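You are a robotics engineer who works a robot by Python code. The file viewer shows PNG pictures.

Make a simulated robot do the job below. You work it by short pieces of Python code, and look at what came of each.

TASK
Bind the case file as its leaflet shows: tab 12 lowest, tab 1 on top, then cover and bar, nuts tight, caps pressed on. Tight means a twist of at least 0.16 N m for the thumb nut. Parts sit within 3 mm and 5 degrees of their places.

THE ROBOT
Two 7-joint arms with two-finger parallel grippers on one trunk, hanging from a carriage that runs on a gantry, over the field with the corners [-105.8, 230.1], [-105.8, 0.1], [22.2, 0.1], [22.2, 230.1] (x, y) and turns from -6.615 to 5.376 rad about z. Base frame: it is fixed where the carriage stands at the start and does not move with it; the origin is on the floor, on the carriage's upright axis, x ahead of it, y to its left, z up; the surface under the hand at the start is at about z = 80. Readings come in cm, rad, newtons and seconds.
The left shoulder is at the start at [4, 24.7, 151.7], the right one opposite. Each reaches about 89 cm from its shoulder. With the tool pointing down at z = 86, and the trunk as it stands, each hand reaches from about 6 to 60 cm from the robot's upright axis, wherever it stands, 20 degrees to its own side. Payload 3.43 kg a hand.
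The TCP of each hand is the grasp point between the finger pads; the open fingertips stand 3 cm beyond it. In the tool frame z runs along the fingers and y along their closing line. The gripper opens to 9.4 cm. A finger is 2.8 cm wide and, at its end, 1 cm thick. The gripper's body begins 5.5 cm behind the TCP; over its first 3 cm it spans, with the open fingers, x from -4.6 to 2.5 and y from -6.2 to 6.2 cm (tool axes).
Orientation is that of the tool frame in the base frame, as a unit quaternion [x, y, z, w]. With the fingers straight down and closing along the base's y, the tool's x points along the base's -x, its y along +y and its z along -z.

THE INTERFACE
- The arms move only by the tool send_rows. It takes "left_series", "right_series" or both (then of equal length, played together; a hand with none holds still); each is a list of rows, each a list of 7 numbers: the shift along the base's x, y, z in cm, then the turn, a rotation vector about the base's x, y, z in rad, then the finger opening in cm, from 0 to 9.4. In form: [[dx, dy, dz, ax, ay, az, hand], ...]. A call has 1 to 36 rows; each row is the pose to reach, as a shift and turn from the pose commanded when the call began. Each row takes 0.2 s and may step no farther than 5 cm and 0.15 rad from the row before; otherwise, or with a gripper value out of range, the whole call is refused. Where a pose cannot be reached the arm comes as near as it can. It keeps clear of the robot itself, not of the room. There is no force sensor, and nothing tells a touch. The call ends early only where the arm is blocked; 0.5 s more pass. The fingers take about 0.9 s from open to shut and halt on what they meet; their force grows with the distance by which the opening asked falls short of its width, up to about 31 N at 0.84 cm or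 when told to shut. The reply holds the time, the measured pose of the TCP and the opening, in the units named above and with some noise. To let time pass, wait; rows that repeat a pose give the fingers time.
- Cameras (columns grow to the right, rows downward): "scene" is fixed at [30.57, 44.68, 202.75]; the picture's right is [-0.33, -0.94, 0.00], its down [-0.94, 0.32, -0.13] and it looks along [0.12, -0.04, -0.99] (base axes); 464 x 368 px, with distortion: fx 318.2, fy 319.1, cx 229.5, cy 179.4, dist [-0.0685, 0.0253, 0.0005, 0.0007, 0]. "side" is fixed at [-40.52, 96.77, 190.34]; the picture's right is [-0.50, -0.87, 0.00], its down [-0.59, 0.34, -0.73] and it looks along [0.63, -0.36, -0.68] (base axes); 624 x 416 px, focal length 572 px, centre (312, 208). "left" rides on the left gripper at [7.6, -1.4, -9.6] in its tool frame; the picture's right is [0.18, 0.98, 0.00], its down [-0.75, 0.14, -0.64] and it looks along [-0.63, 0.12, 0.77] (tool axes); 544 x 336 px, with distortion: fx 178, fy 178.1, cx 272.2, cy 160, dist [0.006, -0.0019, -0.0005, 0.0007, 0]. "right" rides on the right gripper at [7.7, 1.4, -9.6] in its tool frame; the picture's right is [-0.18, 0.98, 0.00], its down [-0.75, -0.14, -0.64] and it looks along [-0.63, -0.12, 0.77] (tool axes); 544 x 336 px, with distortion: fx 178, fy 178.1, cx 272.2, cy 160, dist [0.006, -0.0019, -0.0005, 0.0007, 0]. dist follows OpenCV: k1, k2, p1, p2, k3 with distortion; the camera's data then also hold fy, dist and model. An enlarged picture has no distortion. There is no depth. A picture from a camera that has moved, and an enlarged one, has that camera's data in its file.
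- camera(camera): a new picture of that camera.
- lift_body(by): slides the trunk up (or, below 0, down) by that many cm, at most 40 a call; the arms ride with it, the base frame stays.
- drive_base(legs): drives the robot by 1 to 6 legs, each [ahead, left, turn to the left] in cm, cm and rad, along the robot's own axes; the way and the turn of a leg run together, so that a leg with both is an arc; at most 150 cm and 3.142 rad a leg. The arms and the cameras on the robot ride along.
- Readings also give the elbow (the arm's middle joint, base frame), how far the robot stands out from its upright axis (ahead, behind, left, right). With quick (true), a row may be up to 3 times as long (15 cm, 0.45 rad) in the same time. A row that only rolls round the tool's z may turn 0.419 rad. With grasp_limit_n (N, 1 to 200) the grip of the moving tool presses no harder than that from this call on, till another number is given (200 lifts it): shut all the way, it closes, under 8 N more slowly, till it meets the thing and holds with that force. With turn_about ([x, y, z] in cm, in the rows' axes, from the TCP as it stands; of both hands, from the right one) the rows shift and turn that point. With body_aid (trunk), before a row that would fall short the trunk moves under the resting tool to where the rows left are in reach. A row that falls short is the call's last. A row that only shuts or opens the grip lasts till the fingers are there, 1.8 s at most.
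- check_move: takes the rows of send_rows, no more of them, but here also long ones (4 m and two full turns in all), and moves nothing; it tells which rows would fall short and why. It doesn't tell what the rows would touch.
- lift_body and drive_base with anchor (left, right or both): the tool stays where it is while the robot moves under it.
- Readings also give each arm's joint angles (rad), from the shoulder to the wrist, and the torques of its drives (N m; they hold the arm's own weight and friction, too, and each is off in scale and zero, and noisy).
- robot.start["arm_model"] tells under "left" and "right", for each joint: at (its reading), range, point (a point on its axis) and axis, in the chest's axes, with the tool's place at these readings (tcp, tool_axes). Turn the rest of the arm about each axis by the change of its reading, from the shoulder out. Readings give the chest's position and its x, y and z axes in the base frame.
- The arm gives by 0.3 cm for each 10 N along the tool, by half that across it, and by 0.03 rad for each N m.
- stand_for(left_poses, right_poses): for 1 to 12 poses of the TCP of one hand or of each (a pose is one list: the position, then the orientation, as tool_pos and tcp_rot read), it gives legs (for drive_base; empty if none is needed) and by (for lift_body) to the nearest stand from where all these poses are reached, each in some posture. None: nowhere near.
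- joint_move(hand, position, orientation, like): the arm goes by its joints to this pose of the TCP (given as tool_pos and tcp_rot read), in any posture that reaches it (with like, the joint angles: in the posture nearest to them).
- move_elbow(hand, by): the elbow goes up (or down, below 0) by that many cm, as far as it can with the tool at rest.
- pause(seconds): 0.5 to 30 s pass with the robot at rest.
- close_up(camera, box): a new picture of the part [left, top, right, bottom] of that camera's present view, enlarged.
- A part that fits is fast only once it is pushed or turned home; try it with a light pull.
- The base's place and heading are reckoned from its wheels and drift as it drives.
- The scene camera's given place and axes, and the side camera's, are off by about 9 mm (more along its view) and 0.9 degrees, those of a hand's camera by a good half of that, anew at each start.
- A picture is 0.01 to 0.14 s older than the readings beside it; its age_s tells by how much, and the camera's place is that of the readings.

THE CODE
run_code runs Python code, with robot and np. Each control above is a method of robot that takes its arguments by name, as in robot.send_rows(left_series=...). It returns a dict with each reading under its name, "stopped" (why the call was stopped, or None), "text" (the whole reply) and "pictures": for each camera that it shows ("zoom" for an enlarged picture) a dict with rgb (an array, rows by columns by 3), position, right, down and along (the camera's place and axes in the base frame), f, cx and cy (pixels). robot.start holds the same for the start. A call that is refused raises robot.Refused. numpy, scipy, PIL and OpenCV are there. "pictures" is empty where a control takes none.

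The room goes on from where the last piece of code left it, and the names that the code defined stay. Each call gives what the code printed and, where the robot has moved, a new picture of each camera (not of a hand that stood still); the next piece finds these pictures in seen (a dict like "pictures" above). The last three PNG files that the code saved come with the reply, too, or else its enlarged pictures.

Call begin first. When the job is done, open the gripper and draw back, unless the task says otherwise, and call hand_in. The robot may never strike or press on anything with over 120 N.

Request:
begin()

```text
The code runs in /workdir/runs/start0.
clock: 0.0
left_tool_pos: [42.81, 47.02, 105.55]
left_tcp_rot: [0.0, 1.0, 0.0, 0.0]
left_width: 9.42
left_joint angles: [0.145, 0.101, 0.485, 1.639, 0.089, -1.813, -0.581]
left_joint torques: [14.01, 7.14, -0.03, 5.94, -0.01, -0.15, -0.06]
left_elbow: [11.68, 29.49, 119.27]
right_tool_pos: [52.29, 0.53, 107.83]
right_tcp_rot: [0.0, 1.0, 0.0, 0.0]
right_width: 9.38
right_joint angles: [0.431, -0.211, -0.447, 1.279, 0.049, -1.756, 0.443]
right_joint torques: [15.87, -7.25, 0.1, 8.63, 0.04, 0.02, 0.06]
right_elbow: [20.45, -15.99, 122.96]
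trunk travel left (down, up): [-67.0, 11.1]
robot x, y, heading: [0.2, -0.18, 0.004]
stands out: [57.4, 9.4, 53.2, 31.4]
chest position: [0.0, 0.08, 151.76]
chest axes: [[1.0, 0.0, 0.0], [0.0, 1.0, 0.0], [0.0, 0.0, 1.0]]
at 0 s; pictures: scene, right, left, side
```

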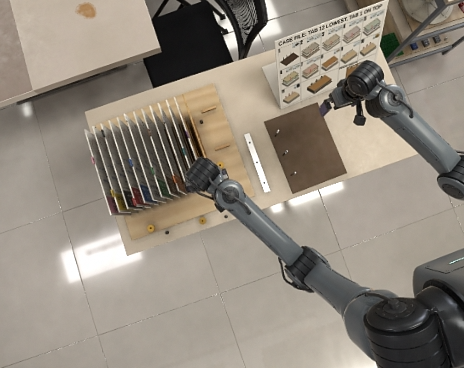

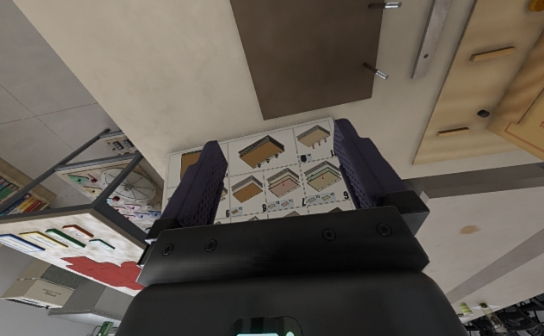

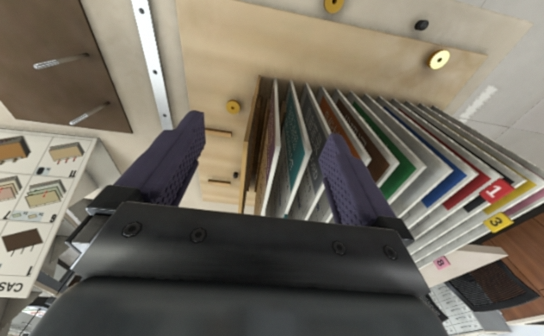

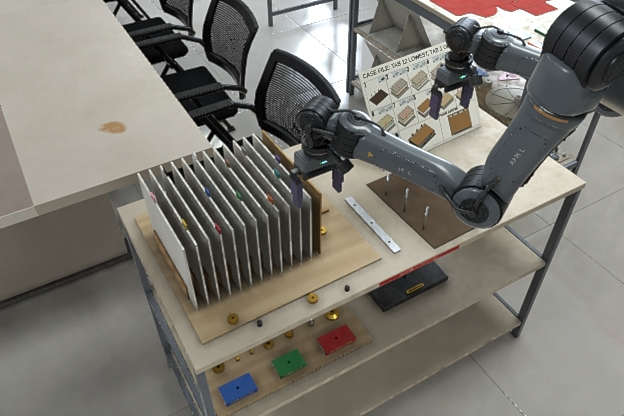

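```python
from PIL import Image
import cv2
def save(p,name,scale=1):
    im=Image.fromarray(p['rgb'] if isinstance(p,dict) else p)
    if scale!=1: im=im.resize((int(im.width*scale),int(im.height*scale)),Image.LANCZOS)
    im.save(name)
print(robot.start.keys())
r=robot.close_up(camera='scene',box=[265,0,405,120]); print(r['text']); save(r['pictures']['zoom'],'a.png'); print(r['pictures']['zoom']['rgb'].shape)
r=robot.close_up(camera='side',box=[350,35,490,165]);save(r['pictures']['zoom'],'b.png')
r=robot.close_up(camera='side',box=[130,120,350,340]);save(r['pictures']['zoom'],'c.png')
print(robot.start['arm_model'])
```

```text
dict_keys(['stopped', 'text', 'clock', 'left_tool_pos', 'left_tcp_rot', 'left_width', 'left_joint angles', 'left_joint torques', 'left_elbow', 'right_tool_pos', 'right_tcp_rot', 'right_width', 'right_joint angles', 'right_joint torques', 'right_elbow', 'trunk travel left (down, up)', 'robot x, y, heading', 'stands out', 'chest position', 'chest axes', 'pictures', 'arm_model'])
2.97 times; it has an f, cx and cy of its own
(374, 464, 3)
{'left': {'at': [0.14434, 0.10158, 0.48555, 1.63817, 0.08971, -1.81427, -0.58172], 'range': [[-1.15192, 2.96706], [-0.40143, 2.56563], [-2.56563, 2.56563], [0.03491, 2.51327], [-1.46608, 1.46608], [-2.00713, 2.00713], [-3.00197, 3.00197]], 'point': [[4.0, 17.32, 0.0], [4.0, 24.62, 0.0], [5.45, 25.65, -10.0], [11.56, 29.51, -32.81], [36.45, 42.84, -29.05], [42.78, 47.0, -27.17], [42.78, 47.0, -32.67]], 'axis': [[0.0, -1.0, 0.0], [0.9896, 0.0, 0.1439], [-0.1431, -0.1014, 0.9845], [0.4747, -0.8799, -0.0216], [-0.2013, -0.1325, 0.9705], [0.5495, -0.8355, 0.0], [0.0, 0.0, 1.0]], 'slides': [False, False, False, False, False, False, False], 'tcp': [42.78, 47.0, -46.17], 'tool_axes': [[-1.0, 0.0, 0.0], [0.0, 1.0, 0.0], [0.0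, 0.0, -1.0]]}, 'right': {'at': [0.43162, -0.21066, -0.4468, 1.27898, 0.04817, -1.75632, 0.44366], 'range': [[-1.15192, 2.96706], [-0.40143, 2.56563], [-2.56563, 2.56563], [0.03491, 2.51327], [-1.46608, 1.46608], [-2.00713, 2.00713], [-3.00197, 3.00197]], 'point': [[4.0, -17.32, 0.0], [4.0, -24.62, 0.0], [8.16, -22.49, -9.03], [20.3, -16.21, -28.66], [45.33, -2.81, -26.51], [52.27, 0.49, -25.07], [52.27, 0.48, -30.57]], 'axis': [[0.0, -1.0, 0.0], [-0.9083, 0.0, -0.4183], [0.409, 0.2091, -0.8882], [0.4714, -0.8819, 0.0095], [0.167, 0.0787, -0.9828], [0.4291, -0.9032, 0.0006], [0.0003, -0.0005, -1.0]], 'slides': [False, False, False, False, False, False, False], 'tcp': [52.28, 0.48, -44.07], 'tool_axes': [[-1.0, 0.0001, -0.0003], [0.0001, 1.0, -0.0005], [0.0003, -0.0005, -1.0]]}}
at 0 s; pictures: a.png, b.png, c.png
```

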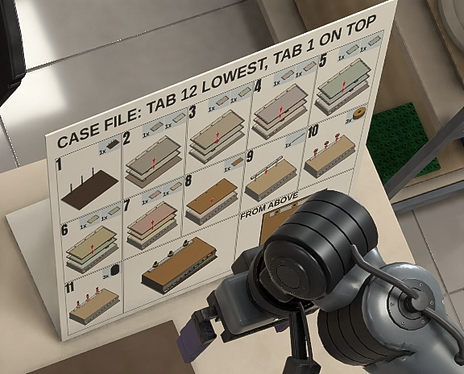

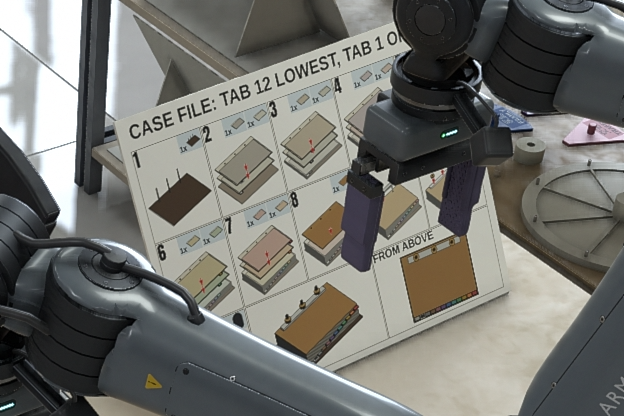

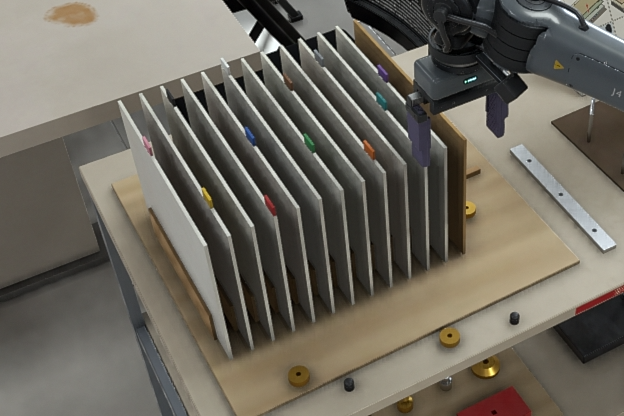

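```python
def zoom(cam,box,name=None,scale=1):
    r=robot.close_up(camera=cam,box=[int(b) for b in box]); p=r['pictures']['zoom']
    if name: save(p,name,scale)
    return p
z1=zoom('scene',[275,25,345,80],'a.png',2)
z2=zoom('scene',[325,5,395,60],'b.png',2)
z3=zoom('scene',[275,60,345,115],'c.png',2)
print({k:v for k,v in z1.items() if k!='rgb'})
print({k:v for k,v in seen['left'].items() if k!='rgb'} if 'seen' in dir() else None)
```

```text
{'position': array([ 30.57,  44.68, 202.75]), 'right': array([-0.3272, -0.945 ,  0.    ]), 'down': array([-0.9373,  0.3245, -0.127 ]), 'along': array([ 0.12  , -0.0416, -0.9919]), 'f': 2042.6, 'cx': -294.2, 'cy': 1013.4, 'age_s': 0.073}
{'position': array([ 35.08,  45.82, 115.2 ]), 'right': array([-1.844e-01,  9.828e-01, -4.000e-04]), 'down': array([0.7535, 0.1416, 0.6421]), 'along': array([ 0.6311,  0.1181, -0.7666]), 'f': 178.0, 'cx': 272.2, 'cy': 160.0, 'fy': 178.1, 'dist': array([ 0.006 , -0.0019, -0.0005,  0.0007,  0.    ]), 'model': 'radial', 'age_s': 0.018}
at 0 s; pictures: a.png, b.png, c.png
```

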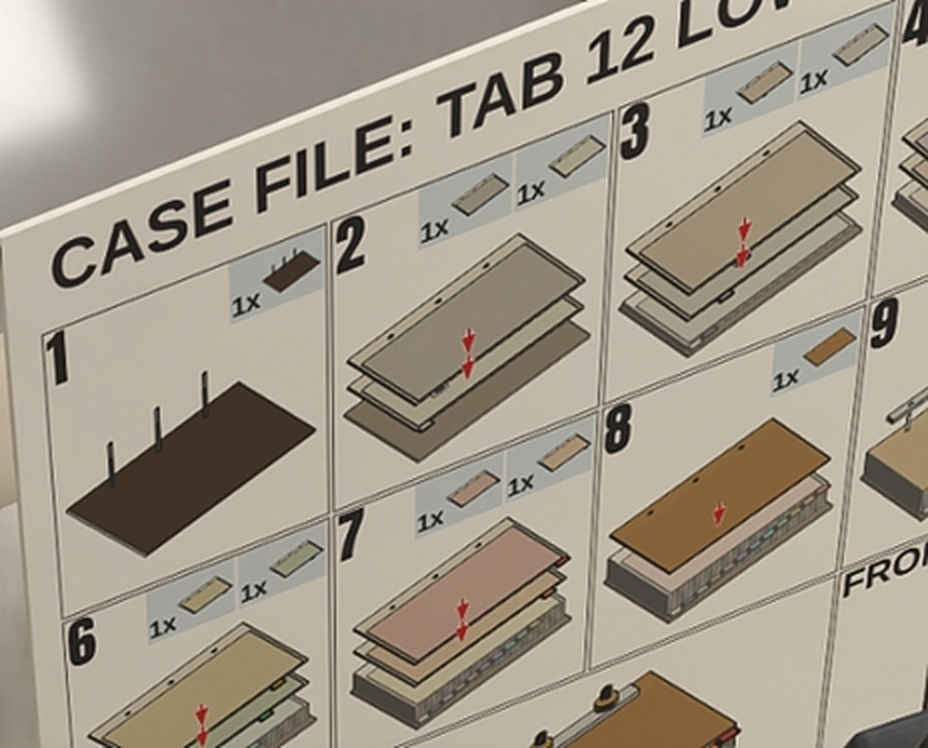

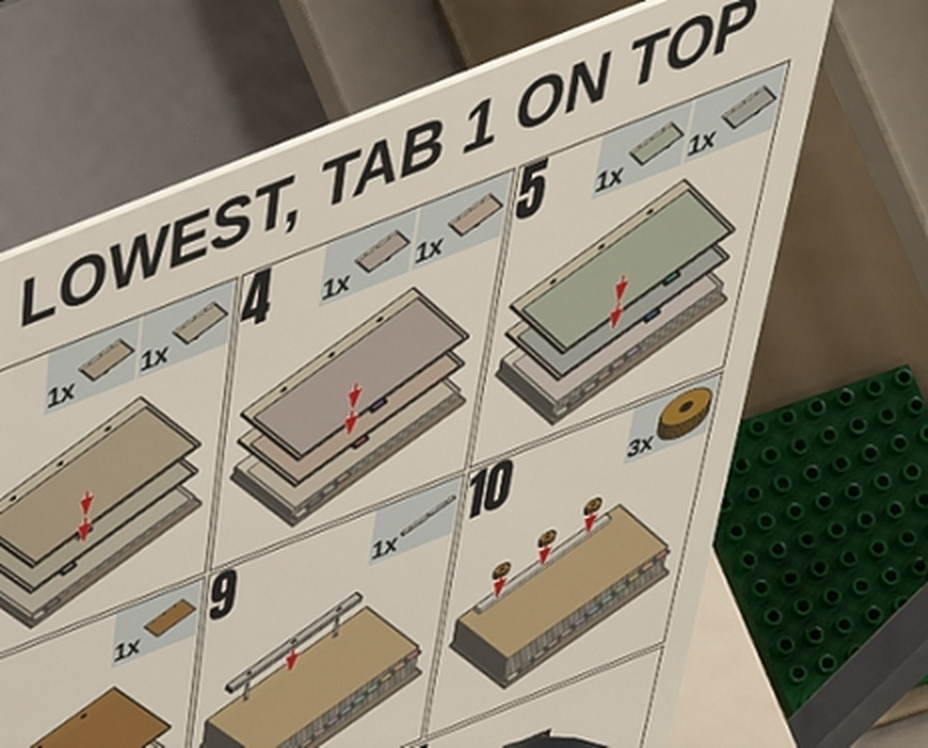

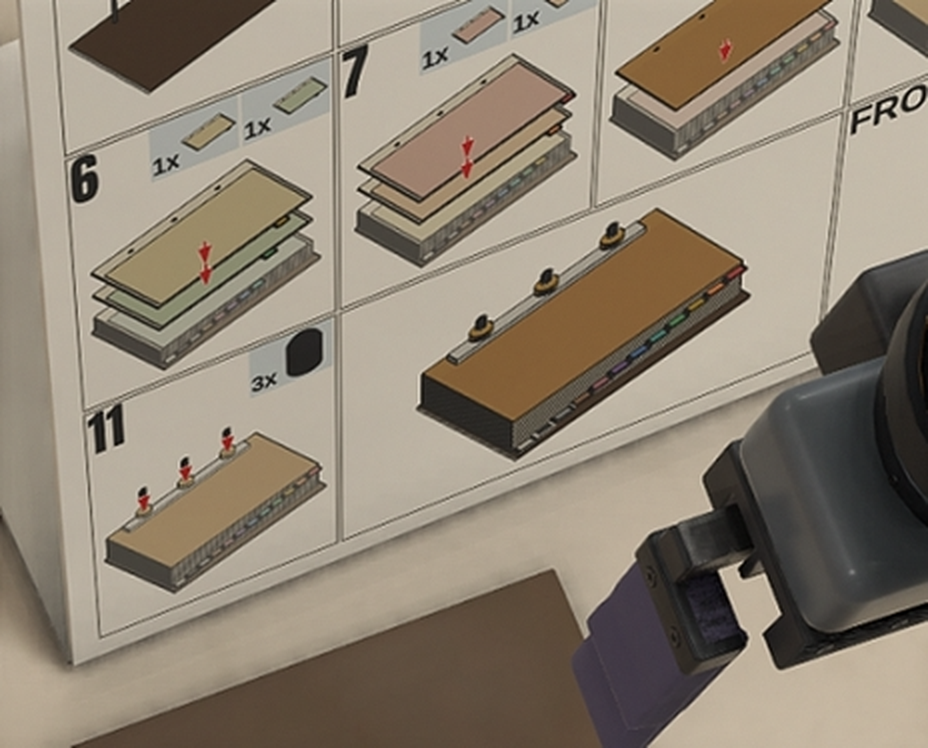

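```python
from scipy.spatial.transform import Rotation as Rot
def ray(p,u,v):
    f=p['f']; fy=p.get('fy',f)
    if 'dist' in p and p['dist'] is not None:
        K=np.array([[f,0,p['cx']],[0,fy,p['cy']],[0,0,1.]])
        x,y=cv2.undistortPoints(np.array([[[u,v]]],float),K,np.array(p['dist'],float))[0,0]
    else:
        x,y=(u-p['cx'])/f,(v-p['cy'])/fy
    d=x*np.array(p['right'])+y*np.array(p['down'])+np.array(p['along'])
    return np.array(p['position'],float),d/np.linalg.norm(d)
def hitz(p,u,v,z):
    o,d=ray(p,u,v); return o+d*(z-o[2])/d[2]
def hitplane(p,u,v,p0,n):
    o,d=ray(p,u,v); return o+d*np.dot(np.array(p0)-o,n)/np.dot(d,n)
def proj(p,X):
    X=np.atleast_2d(np.array(X,float))-np.array(p['position'])
    c=np.stack([X@np.array(p['right']),X@np.array(p['down']),X@np.array(p['along'])],1)
    f=p['f']; fy=p.get('fy',f)
    x=c[:,0]/c[:,2]; y=c[:,1]/c[:,2]
    if 'dist' in p and p['dist'] is not None:
        k1,k2,p1,p2,k3=p['dist']; r2=x*x+y*y; s=1+k1*r2+k2*r2**2+k3*r2**3
        x,y=x*s+2*p1*x*y+p2*(r2+2*x*x), y*s+p1*(r2+2*y*y)+2*p2*x*y
    return np.stack([x*f+p['cx'],y*fy+p['cy']],1)
def tri(obs):
    A=np.zeros((3,3));b=np.zeros(3)
    rs=[ray(p,u,v) for p,u,v in obs]
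    for o,d in rs:
        M=np.eye(3)-np.outer(d,d);A+=M;b+=M@o
    X=np.linalg.solve(A,b)
    return X,[float(np.linalg.norm(np.cross(X-o,d))) for o,d in rs]
zA=zoom('scene',[75,80,235,240],'a.png',2)
zB=zoom('scene',[225,90,355,210],'b.png',2)
zC=zoom('side',[340,160,480,270],'c.png',1.5)
for z in (zA,zB,zC): print(z['rgb'].shape)
S0=robot.start['pictures']
for n,(u,v) in dict(b1=(265,121),b2=(319,102),b3=(346,174),b4=(294,195),t1=(85,111),t2=(127,254),t3=(417,153),nut1=(151,228),nut2=(202,221)).items(): print(n,hitz(S0['scene'],u,v,80).round(1))
```

```text
(374, 464, 3)
(374, 464, 3)
(416, 624, 3)
b1 [62.9 18.5 80. ]
b2 [63.4 -5.  80. ]
b3 [32.5 -4.4 80. ]
b4 [31.5 17.9 80. ]
t1 [91.1 86.  80. ]
t2 [31.2 85.9 80. ]
t3 [ 30.9 -35.1  80. ]
nut1 [37.6 74.1 80. ]
nut2 [33.7 54.7 80. ]
at 0 s; pictures: a.png, b.png, c.png
```

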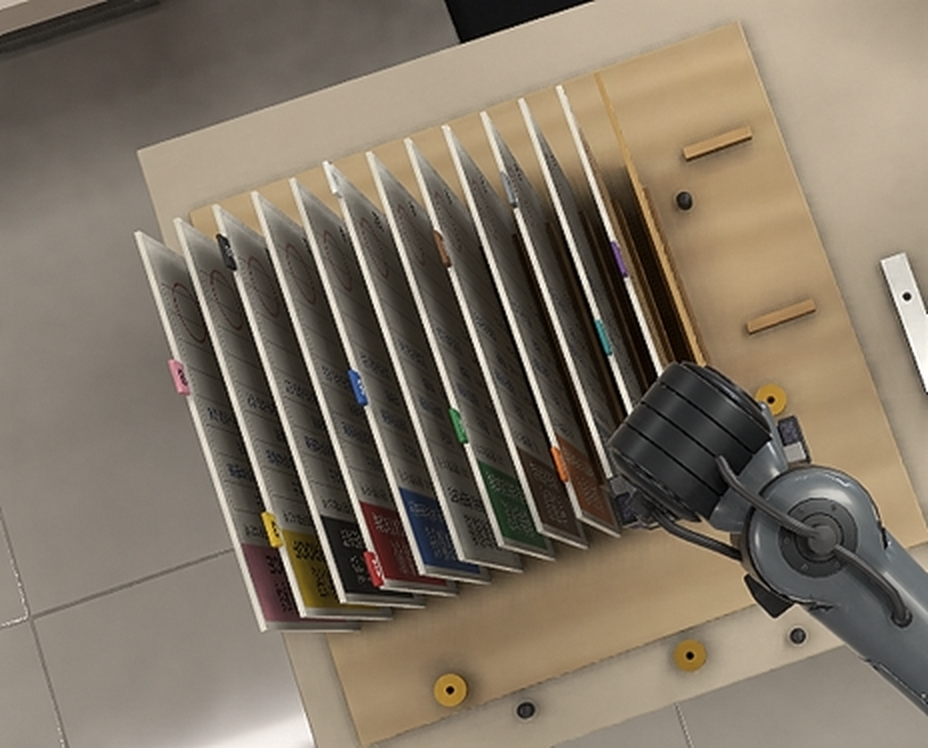

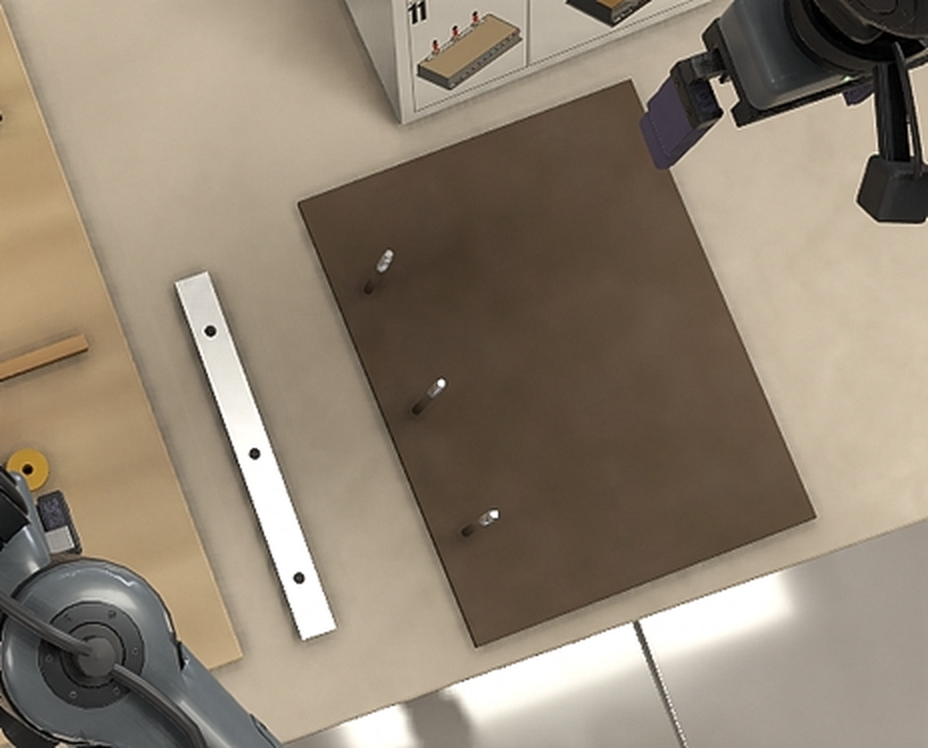

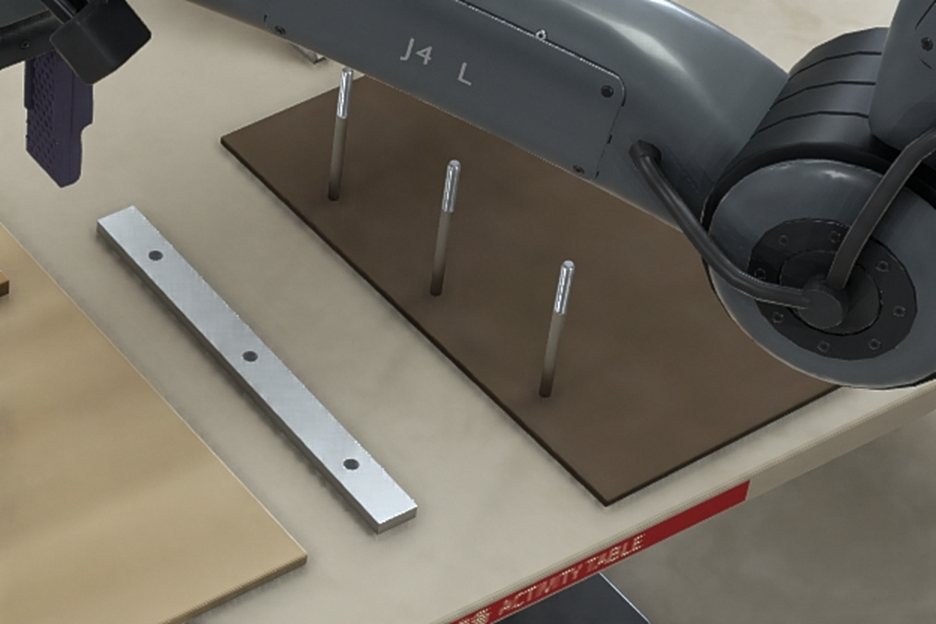

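```python
import time
ST=robot.start
def upd(r):
    global ST
    if 'left_tool_pos' in r: ST=r
    return r
def lin(d,w,n=None,rv=(0,0,0)):
    d=np.array(d,float);rv=np.array(rv,float)
    if n is None: n=int(max(1,np.ceil(np.linalg.norm(d)/3),np.ceil(np.linalg.norm(rv)/0.12)))
    return [list(d*(i+1)/n)+list(rv*(i+1)/n)+[w] for i in range(n)]
r=upd(robot.send_rows(left_series=lin([0,0,12],9.4,5),right_series=lin([0,0,12],9.4,5)))
print(r['text'])
r=upd(robot.send_rows(left_series=lin([-20,0,0],9.4,8),right_series=lin([-20,-20,0],9.4,8)))
print(r['text']); print(r['pictures'].keys())
```

```text
clock: 1.9
left_tool_pos: [42.78, 47.04, 110.24]
left_tcp_rot: [0.0, 1.0, 0.0, 0.0]
left_width: 9.42
left_joint angles: [0.133, 0.346, 0.168, 1.681, 0.82, -2.005, -0.993]
left_joint torques: [14.88, 8.62, 3.32, 5.27, -0.11, -0.22, -0.03]
left_elbow: [11.37, 36.9, 120.5]
left hand out of reach, approached as far as the arm can: row 3 (row 3: the arm would meet the robot's body; short by 2.4 cm and 0.0 rad)
right_tool_pos: [52.29, 0.59, 114.96]
right_tcp_rot: [0.0, 1.0, 0.0, 0.001]
right_width: 9.38
right_joint angles: [0.476, -0.223, -0.445, 1.415, 0.052, -1.937, 0.445]
right_joint torques: [16.72, -7.58, 0.33, 8.16, 0.05, 0.03, 0.04]
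right_elbow: [21.44, -15.87, 123.9]
left joints allow a turn about the tool's z of: [2.967, 0.0]
right joints allow a turn about the tool's z of: [3.142, 0.0]
trunk travel left (down, up): [-67.0, 11.1]
robot x, y, heading: [0.2, -0.19, 0.004]
stands out: [57.4, 9.4, 53.2, 31.5]
chest position: [0.0, 0.08, 151.78]
chest axes: [[1.0, 0.0, -0.0001], [0.0, 1.0, 0.0], [0.0001, 0.0, 1.0]]
clock: 2.6
left_tool_pos: [42.75, 47.1, 110.22]
left_tcp_rot: [0.0, 1.0, 0.0, 0.0]
left_width: 9.42
left_joint angles: [0.134, 0.344, 0.168, 1.681, 0.82, -2.005, -0.993]
left_joint torques: [13.9, 9.38, 3.27, 5.55, 0.01, -0.08, -0.06]
left_elbow: [11.37, 36.9, 120.5]
left hand out of reach, approached as far as the arm can: row 1 (row 1: the arm would meet the robot's body; short by 2.4 cm and 0.0 rad)
right_tool_pos: [49.83, -1.69, 114.86]
right_tcp_rot: [0.0, 1.0, 0.0, 0.001]
right_width: 9.38
right_joint angles: [0.391, -0.175, -0.443, 1.559, 0.047, -1.983, 0.431]
right_joint torques: [14.99, -6.74, 0.26, 8.07, 0.01, -0.08, 0.11]
right_elbow: [19.26, -17.35, 122.17]
left joints allow a turn about the tool's z of: [2.967, 0.0]
right joints allow a turn about the tool's z of: [2.793, 0.0]
trunk travel left (down, up): [-67.0, 11.1]
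robot x, y, heading: [0.2, -0.18, 0.004]
stands out: [55.0, 9.4, 53.2, 31.2]
chest position: [0.02, 0.09, 151.78]
chest axes: [[1.0, 0.0001, 0.0003], [-0.0001, 1.0, 0.0002], [-0.0003, -0.0002, 1.0]]
dict_keys([])
at 3 s; pictures: scene, right, left, side
```

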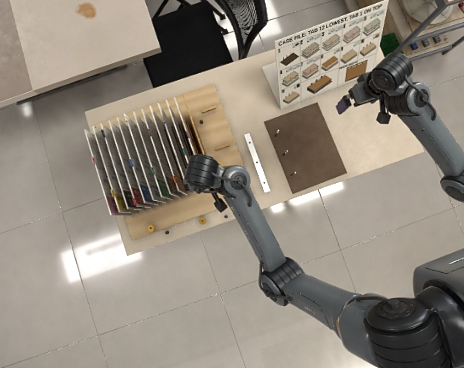

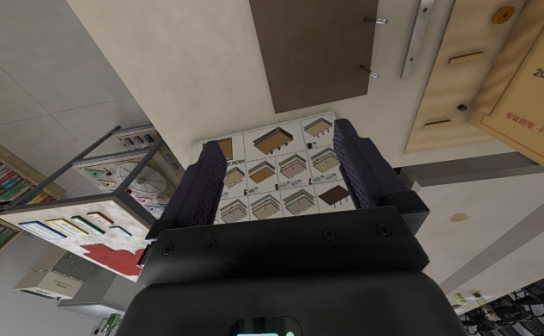

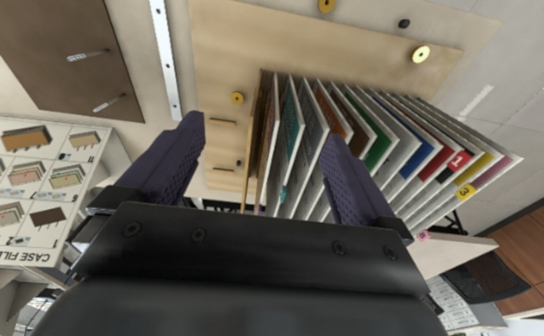

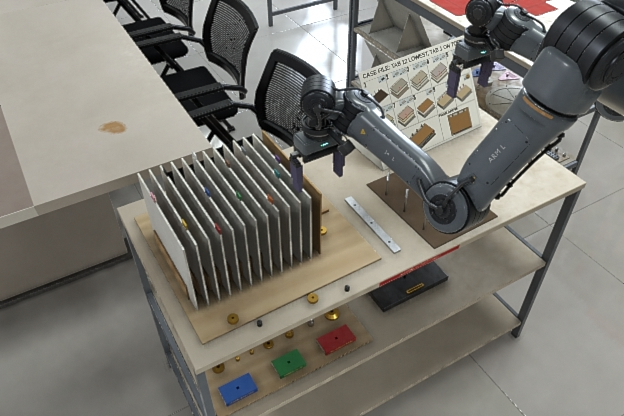

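```python
r=upd(robot.lift_body(by=10)); 
r=upd(robot.drive_base(legs=[[-25,0,0]])); print(r['text'])
AM=robot.start['arm_model']
def fk_chest(side,q):
    m=AM[side]; R=np.eye(3); t=np.zeros(3); pts=[]
    for i in range(7):
        a=np.array(m['axis'][i]);a=a/np.linalg.norm(a);p=np.array(m['point'][i])
        pts.append(R@p+t)
        Ri=Rot.from_rotvec(a*(q[i]-m['at'][i])).as_matrix()
        t=R@(p-Ri@p)+t; R=R@Ri
    return R@np.array(m['tcp'])+t, R@np.array(m['tool_axes']).T, np.array(pts)
def chest(st=None):
    st=st or ST
    return np.array(st['chest position']),np.array(st['chest axes']).T
for s in ('left','right'):
    p,R,pts=fk_chest(s,ST[s+'_joint angles']); c,C=chest()
    print(c+C@p,ST[s+'_tool_pos'],(C@R).round(3), c+C@pts[3])
zA=zoom('scene',[75,80,235,240],'a.png',2)
zS=zoom('side',[130,120,350,340],'b.png',2)
```

```text
clock: 6.5
left_tool_pos: [17.66, 47.03, 120.3]
left_tcp_rot: [0.002, 1.0, 0.0, 0.0]
left_width: 9.42
left_joint angles: [0.134, 0.347, 0.164, 1.681, 0.824, -2.009, -0.995]
left_joint torques: [14.24, 9.6, 3.28, 5.28, -0.05, -0.22, -0.07]
left_elbow: [-13.9, 36.72, 130.55]
right_tool_pos: [24.61, -1.85, 124.8]
right_tcp_rot: [0.002, 1.0, 0.0, 0.0]
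right_width: 9.38
right_joint angles: [0.391, -0.175, -0.445, 1.559, 0.047, -1.984, 0.433]
right_joint torques: [14.9, -7.06, 0.29, 8.06, 0.05, -0.04, 0.05]
right_elbow: [-6.01, -17.27, 132.11]
trunk travel left (down, up): [-77.0, 1.1]
robot x, y, heading: [-24.77, 0.14, -0.006]
stands out: [54.9, 9.4, 53.2, 31.3]
chest position: [-25.3, 0.12, 161.69]
chest axes: [[1.0, -0.0031, -0.0001], [0.0031, 1.0, 0.0], [0.0001, 0.0, 1.0]]
[ 17.63103845  46.88691263 120.33053645] [17.66, 47.03, 120.3] [[-1.     0.005  0.   ]
 [ 0.005  1.    -0.001]
 [-0.    -0.001 -1.   ]] [-13.90181489  36.7091118  130.69936335]
[ 24.52078537  -1.82892939 124.81036841] [24.61, -1.85, 124.8] [[-1.     0.003  0.001]
 [ 0.003  1.     0.001]
 [-0.001  0.001 -1.   ]] [ -6.12528244 -17.33115719 132.13199822]
at 6 s; pictures: scene, right, left, side, a.png, b.png
```

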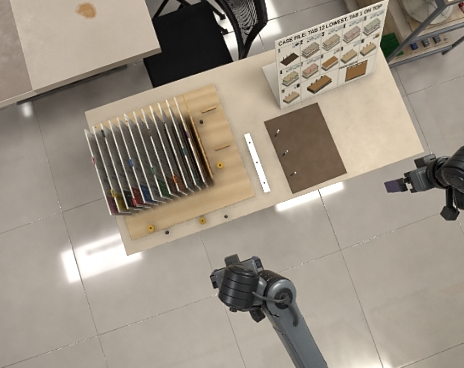

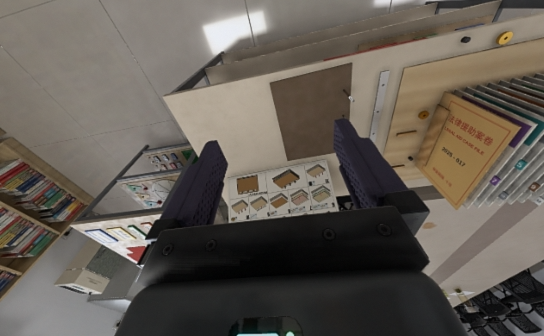

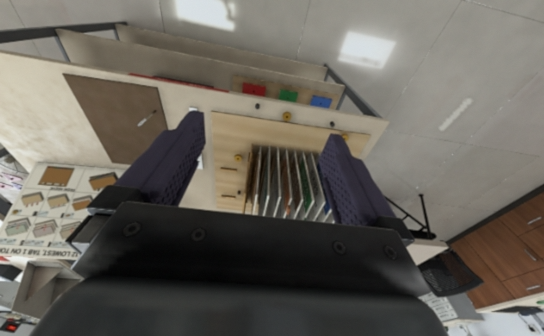

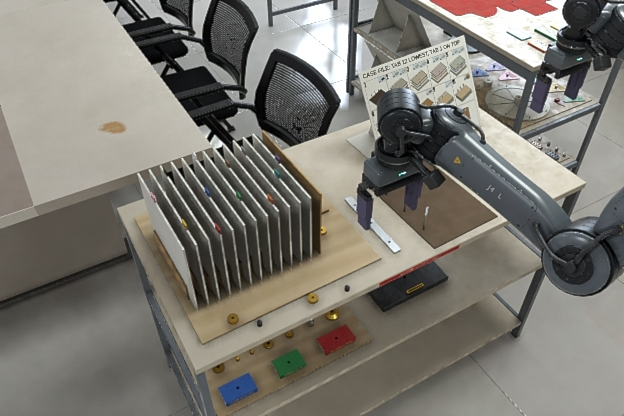

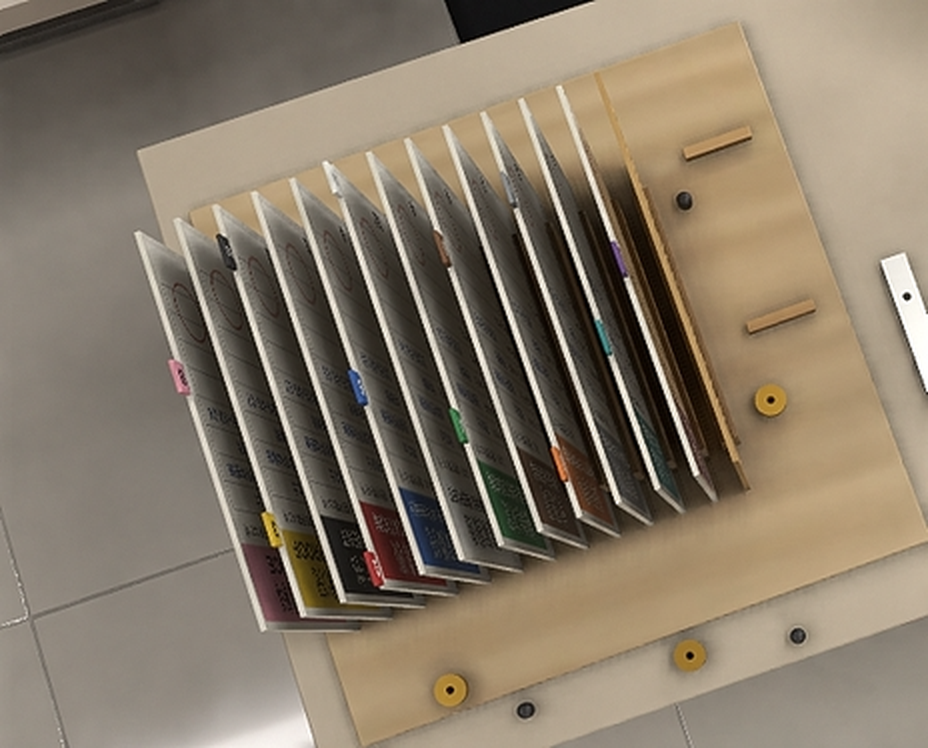

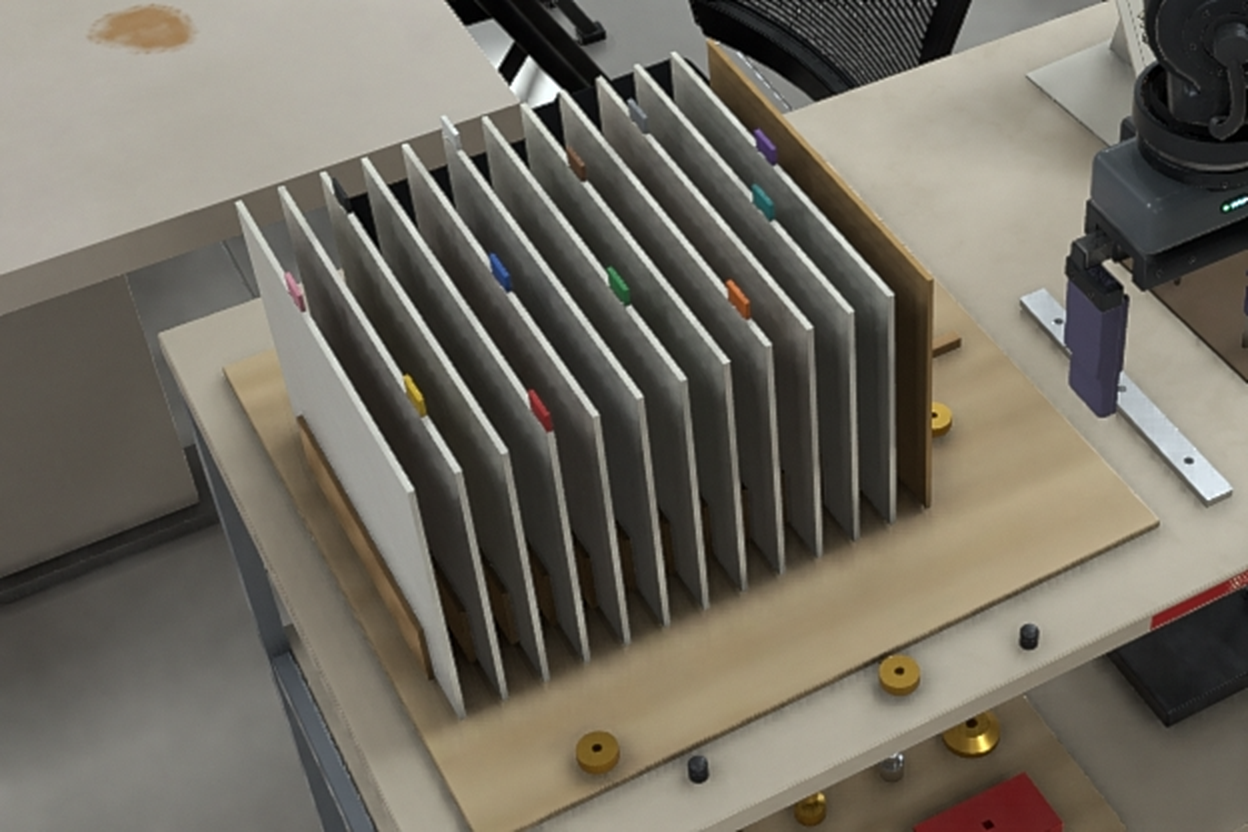

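```python
z1=zoom('right',[440,90,544,210],'a.png',2)
z2=zoom('scene',[85,120,155,205],'b.png',2.5)
z3=zoom('side',[420,95,490,150],'c.png',1.5)
```

```text
at 6 s; pictures: a.png, b.png, c.png
```

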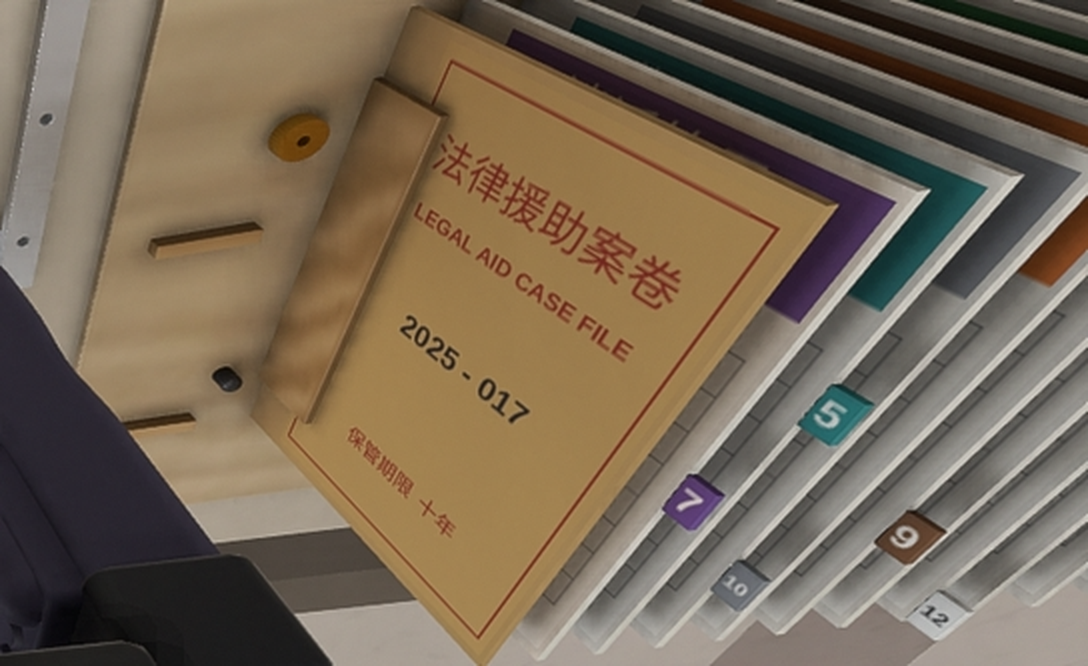

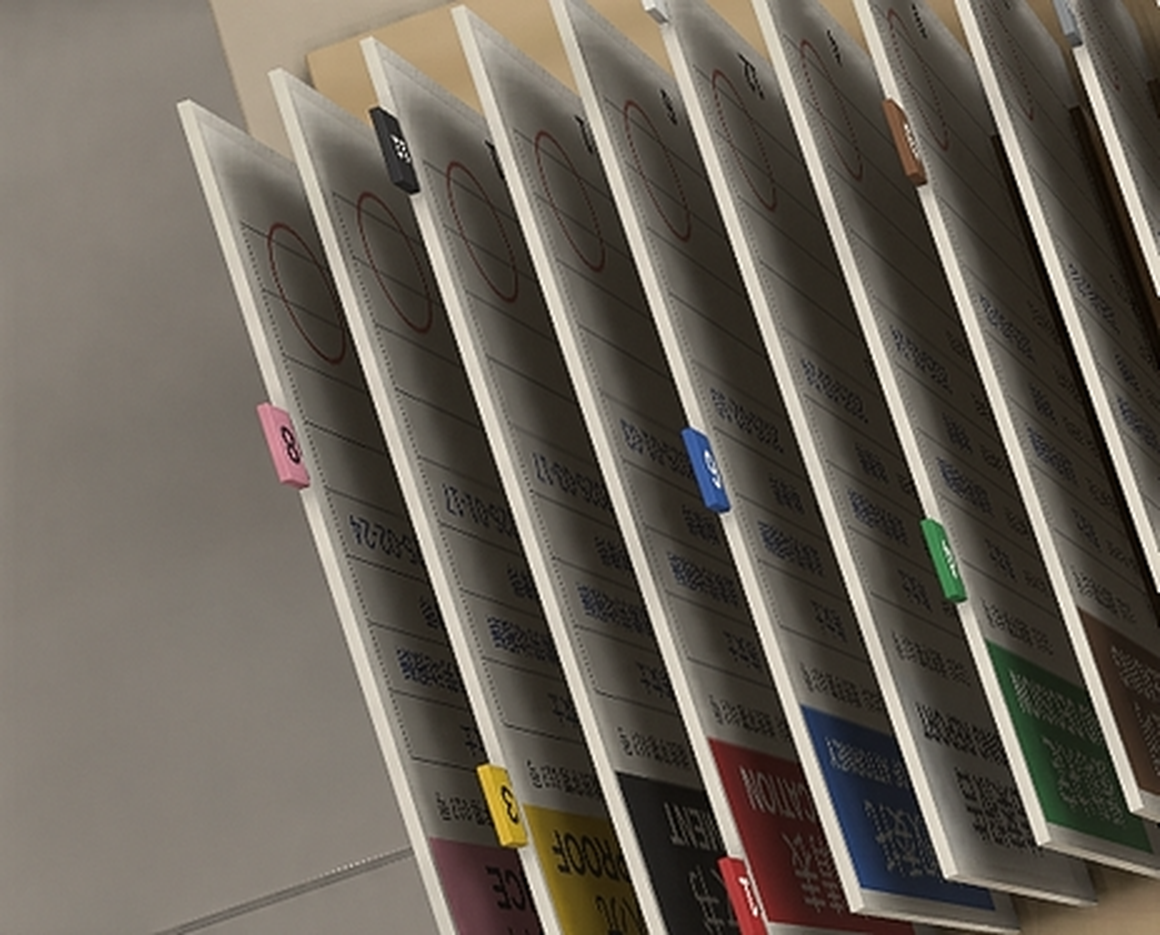

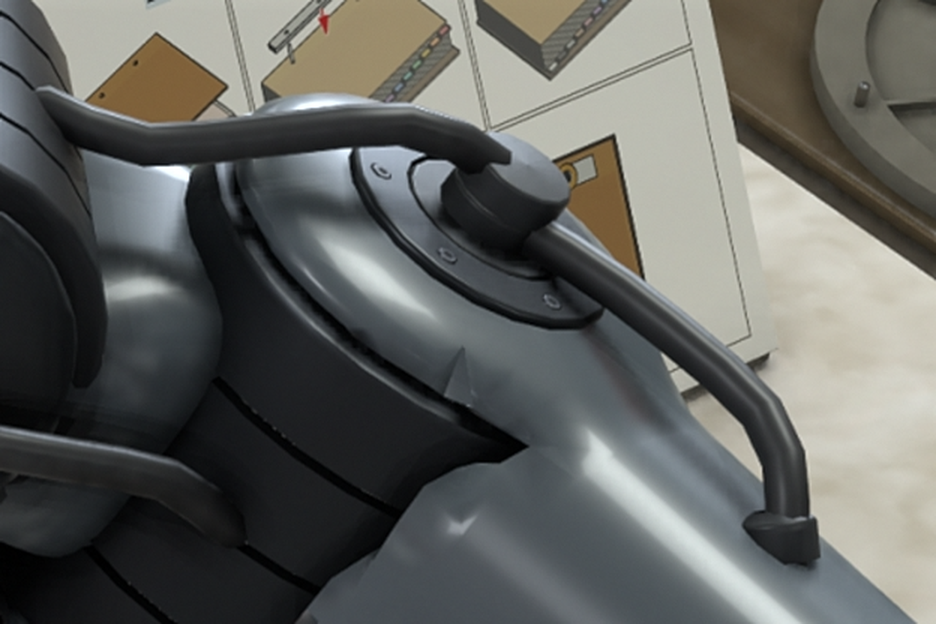

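```python
def sc(p,s):
    q=dict(p); q['f']=p['f']*s; q['cx']=(p['cx']+0.5)*s-0.5; q['cy']=(p['cy']+0.5)*s-0.5
    if 'fy' in p: q['fy']=p['fy']*s
    return q
A2=sc(zA,2);S2=sc(zS,2)
for n,a,s in [('8 far',(138,233),(240,203)),('8 near',(262,630),(411,490)),('8 bot',(358,630),(462,716)),('cov far',(597,72),(711,41)),('cov near',(737,441),(931,280)),('cov bot',(748,488),(929,505)),
   ('12 near',(460,566),(640,398)),('nut1',(450,690),(597,747)),('nut2',(689,655),(899,671)),('cap1',(526,711),(698,762)),('cap2',(797,636),(1029,630)),('table',(138,152),(160,333)),('rackc',(191,210),(223,370))]:
    X,e=tri([(A2,*a),(S2,*s)]); print(n,X.round(2),np.round(e,2))
print(tri([(sc(zB,2),494,514),(sc(zC,1.5),568,262)]),tri([(sc(zB,2),441,383),(sc(zC,1.5),454,161)]),tri([(sc(zB,2),389,254),(sc(zC,1.5),347,69)]))
print(tri([(sc(zB,2),466,532),(sc(zC,1.5),545,394)]),tri([(sc(zB,2),417,410),(sc(zC,1.5),436,292)]),tri([(sc(zB,2),369,289),(sc(zC,1.5),333,198)]))
print(tri([(sc(zB,2),476,646),(sc(zC,1.5),608,499)]),tri([(sc(zB,2),298,204),(sc(zC,1.5),221,139)]))
z1=zoom('scene',[255,110,330,185],'a.png',2.5)
```

```text
8 far [ 74.19  80.23 101.32] [0.44 0.44]
8 near [ 44.22  79.69 101.83] [0.37 0.37]
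8 bot [44.53 79.59 80.71] [0.33 0.33]
cov far [ 75.13  45.72 101.11] [0.23 0.23]
cov near [ 46.24  44.76 100.35] [0.28 0.28]
cov bot [45.2  45.25 80.75] [0.25 0.25]
12 near [ 44.    65.59 102.19] [0.22 0.22]
nut1 [37.25 73.53 81.99] [0.33 0.33]
nut2 [33.61 54.31 81.16] [0.26 0.26]
cap1 [33.67 68.41 81.18] [0.25 0.25]
cap2 [32.19 45.41 81.28] [0.21 0.21]
table [90.77 86.02 79.14] [0.53 0.53]
rackc [84.18 83.09 79.31] [0.46 0.46]
(array([38.9361617 , 16.4581732 , 89.11405586]), [0.016992804404746556, 0.01699280440475521]) (array([47.31540998, 16.63941428, 88.99555167]), [0.008827144356913962, 0.008827144356924773]) (array([55.77869281, 16.76169198, 88.64868893]), [0.007862900025969507, 0.007862900025954606])
(array([39.0492547 , 16.30451201, 80.34670707]), [0.07824874815754383, 0.07824874815754303]) (array([47.42436591, 16.49622338, 80.27005133]), [0.06593720354021271, 0.06593720354021948]) (array([55.92019236, 16.61606529, 79.96531844]), [0.03558400179020033, 0.03558400179019208])
(array([32.05240219, 18.23391491, 80.55957393]), [0.13998924774137653, 0.13998924774137947]) (array([62.71931943, 18.96397654, 79.87458594]), [0.07064171532948794, 0.07064171532948615])
at 6 s; pictures: a.png
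```

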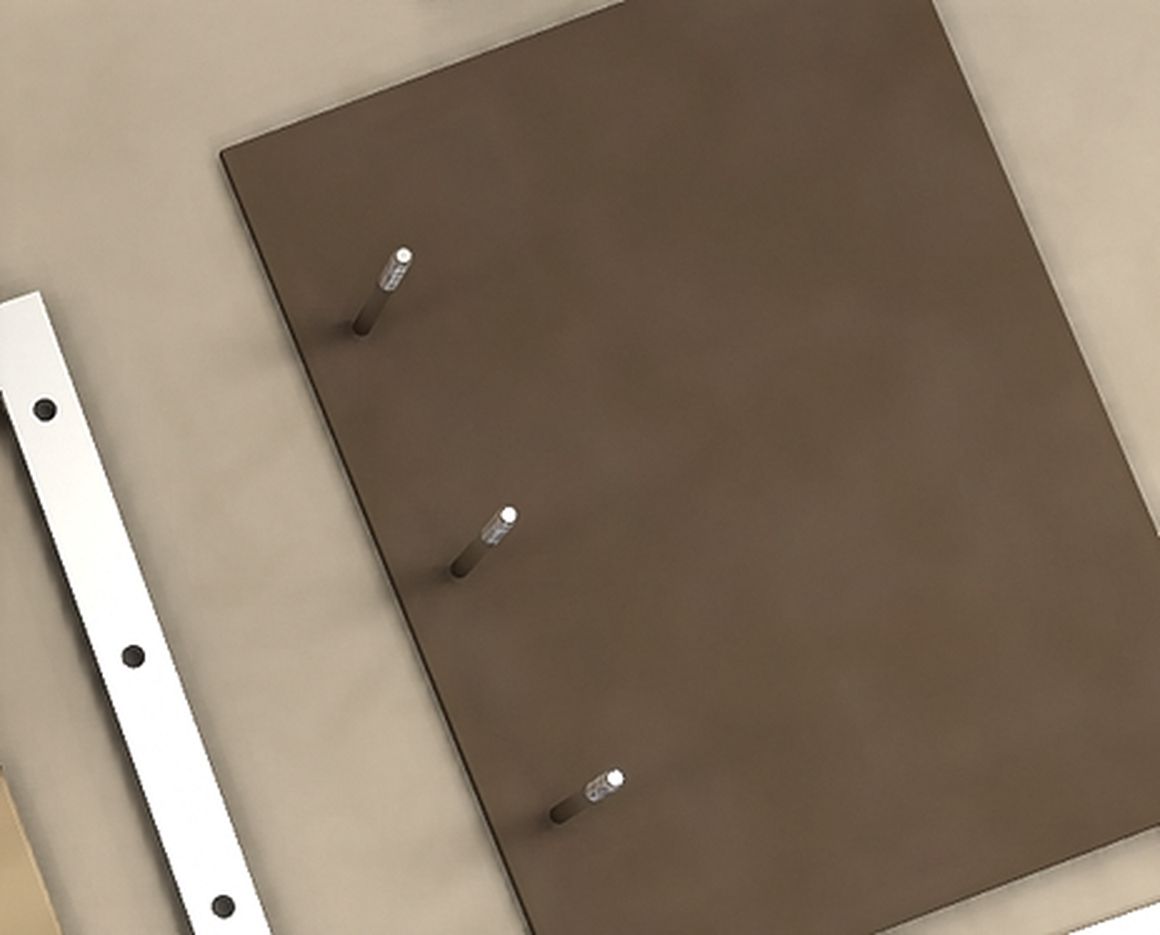

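```python
from scipy.optimize import least_squares
def ik(side,p,R,q0,wq=0.02,margin=0.03):
    rg=np.array(AM[side]['range']); q0=np.clip(np.array(q0,float),rg[:,0]+margin+1e-3,rg[:,1]-margin-1e-3)
    def f(q):
        pp,RR,_=fk_chest(side,q)
        return np.r_[(pp-p),30*Rot.from_matrix(RR@R.T).as_rotvec(),wq*(q-q0)]
    s=least_squares(f,q0,bounds=(rg[:,0]+margin,rg[:,1]-margin))
    return s.x,np.linalg.norm(s.fun[:6])
def Rzx(z,x):
    z=np.array(z,float);z/=np.linalg.norm(z);x=np.array(x,float);x=x-z*(x@z);x/=np.linalg.norm(x)
    return np.stack([x,np.cross(z,x),z],1)
rng=np.random.default_rng(0)
def best_ik(side,p,R,n=12):
    rg=np.array(AM[side]['range']);out=[]
    for i in range(n):
        q0=np.array(AM[side]['at'])+rng.normal(size=7)*[.4,.4,.5,.4,.4,1.0,1.5]
        q,e=ik(side,np.array(p,float),R,q0)
        if e<0.05:
            m=np.min(np.minimum(q-rg[:,0],rg[:,1]-q)); out.append((m,q,fk_chest(side,q)[2][3]))
    out.sort(key=lambda t:-t[0]); return out
for nm,p,R in [('pick x-',[55,-15,-39],Rzx([0,0,-1],[-1,0,0])),('pick x+',[55,-15,-39],Rzx([0,0,-1],[1,0,0])),
  ('place x+',[47.5,-2,-50],Rzx([0,1,-.15],[1,0,0])),('place x-',[47.5,-2,-50],Rzx([0,1,-.15],[-1,0,0]))]:
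    o=best_ik('right',p,R)
    print(nm)
    for m,q,e in o[:4]: print('  ',round(m,2),q.round(2),e.round(0))
z1=zoom('side',[350,170,430,235],'a.png',1.5)
z2=zoom('side',[520,50,600,120],'b.png',1.5)
z3=zoom('scene',[380,150,464,225],'c.png',2)
```

```text
pick x-
   0.08 [ 0.42 -0.09 -0.15  1.49 -0.06 -1.92  0.22] [ 21. -21. -30.]
   0.08 [ 0.43 -0.06 -0.2   1.49  0.09 -1.92  0.13] [ 21. -22. -30.]
   0.08 [ 0.43 -0.04 -0.24  1.49  0.17 -1.93  0.07] [ 21. -22. -29.]
   0.08 [ 0.44 -0.03 -0.28  1.49  0.27 -1.93  0.01] [ 21. -23. -29.]
pick x+
   0.08 [ 0.42 -0.09 -0.14  1.49 -0.09 -1.92 -2.9 ] [ 21. -21. -30.]
   0.07 [ 0.42 -0.15 -0.03  1.48 -0.35 -1.93 -2.72] [ 21. -20. -29.]
   0.05 [ 0.48  0.03 -0.42  1.45  0.61 -1.95  2.92] [ 22. -24. -29.]
   0.05 [ 0.45 -0.2   0.09  1.45 -0.62 -1.95 -2.55] [ 21. -18. -29.]
place x+
   0.77 [ 0.84  0.45 -1.79  1.01  0.16  0.91 -0.69] [ 27. -37. -22.]
   0.66 [ 0.87  0.44 -1.91  0.99  0.33  0.9  -0.56] [ 28. -36. -21.]
   0.22 [ 0.64  0.21 -0.77  0.57 -1.25  0.62 -1.88] [ 26. -30. -26.]
   0.07 [ 0.61 -0.06  1.12  0.13 -1.39 -1.2  -2.64] [ 25. -25. -27.]
place x-
   0.84 [ 0.71  0.44 -1.38  0.97 -0.45  0.89  1.98] [ 25. -36. -24.]
   0.67 [ 0.65  0.37 -1.14  0.86 -0.8   0.82  1.69] [ 25. -34. -25.]
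   0.63 [ 0.64  0.36 -1.11  0.85 -0.84  0.81  1.66] [ 25. -34. -25.]
   0.18 [ 0.64  0.19 -0.73  0.52 -1.29  0.59  1.21] [ 26. -29. -26.]
at 6 s; pictures: a.png, b.png, c.png
```

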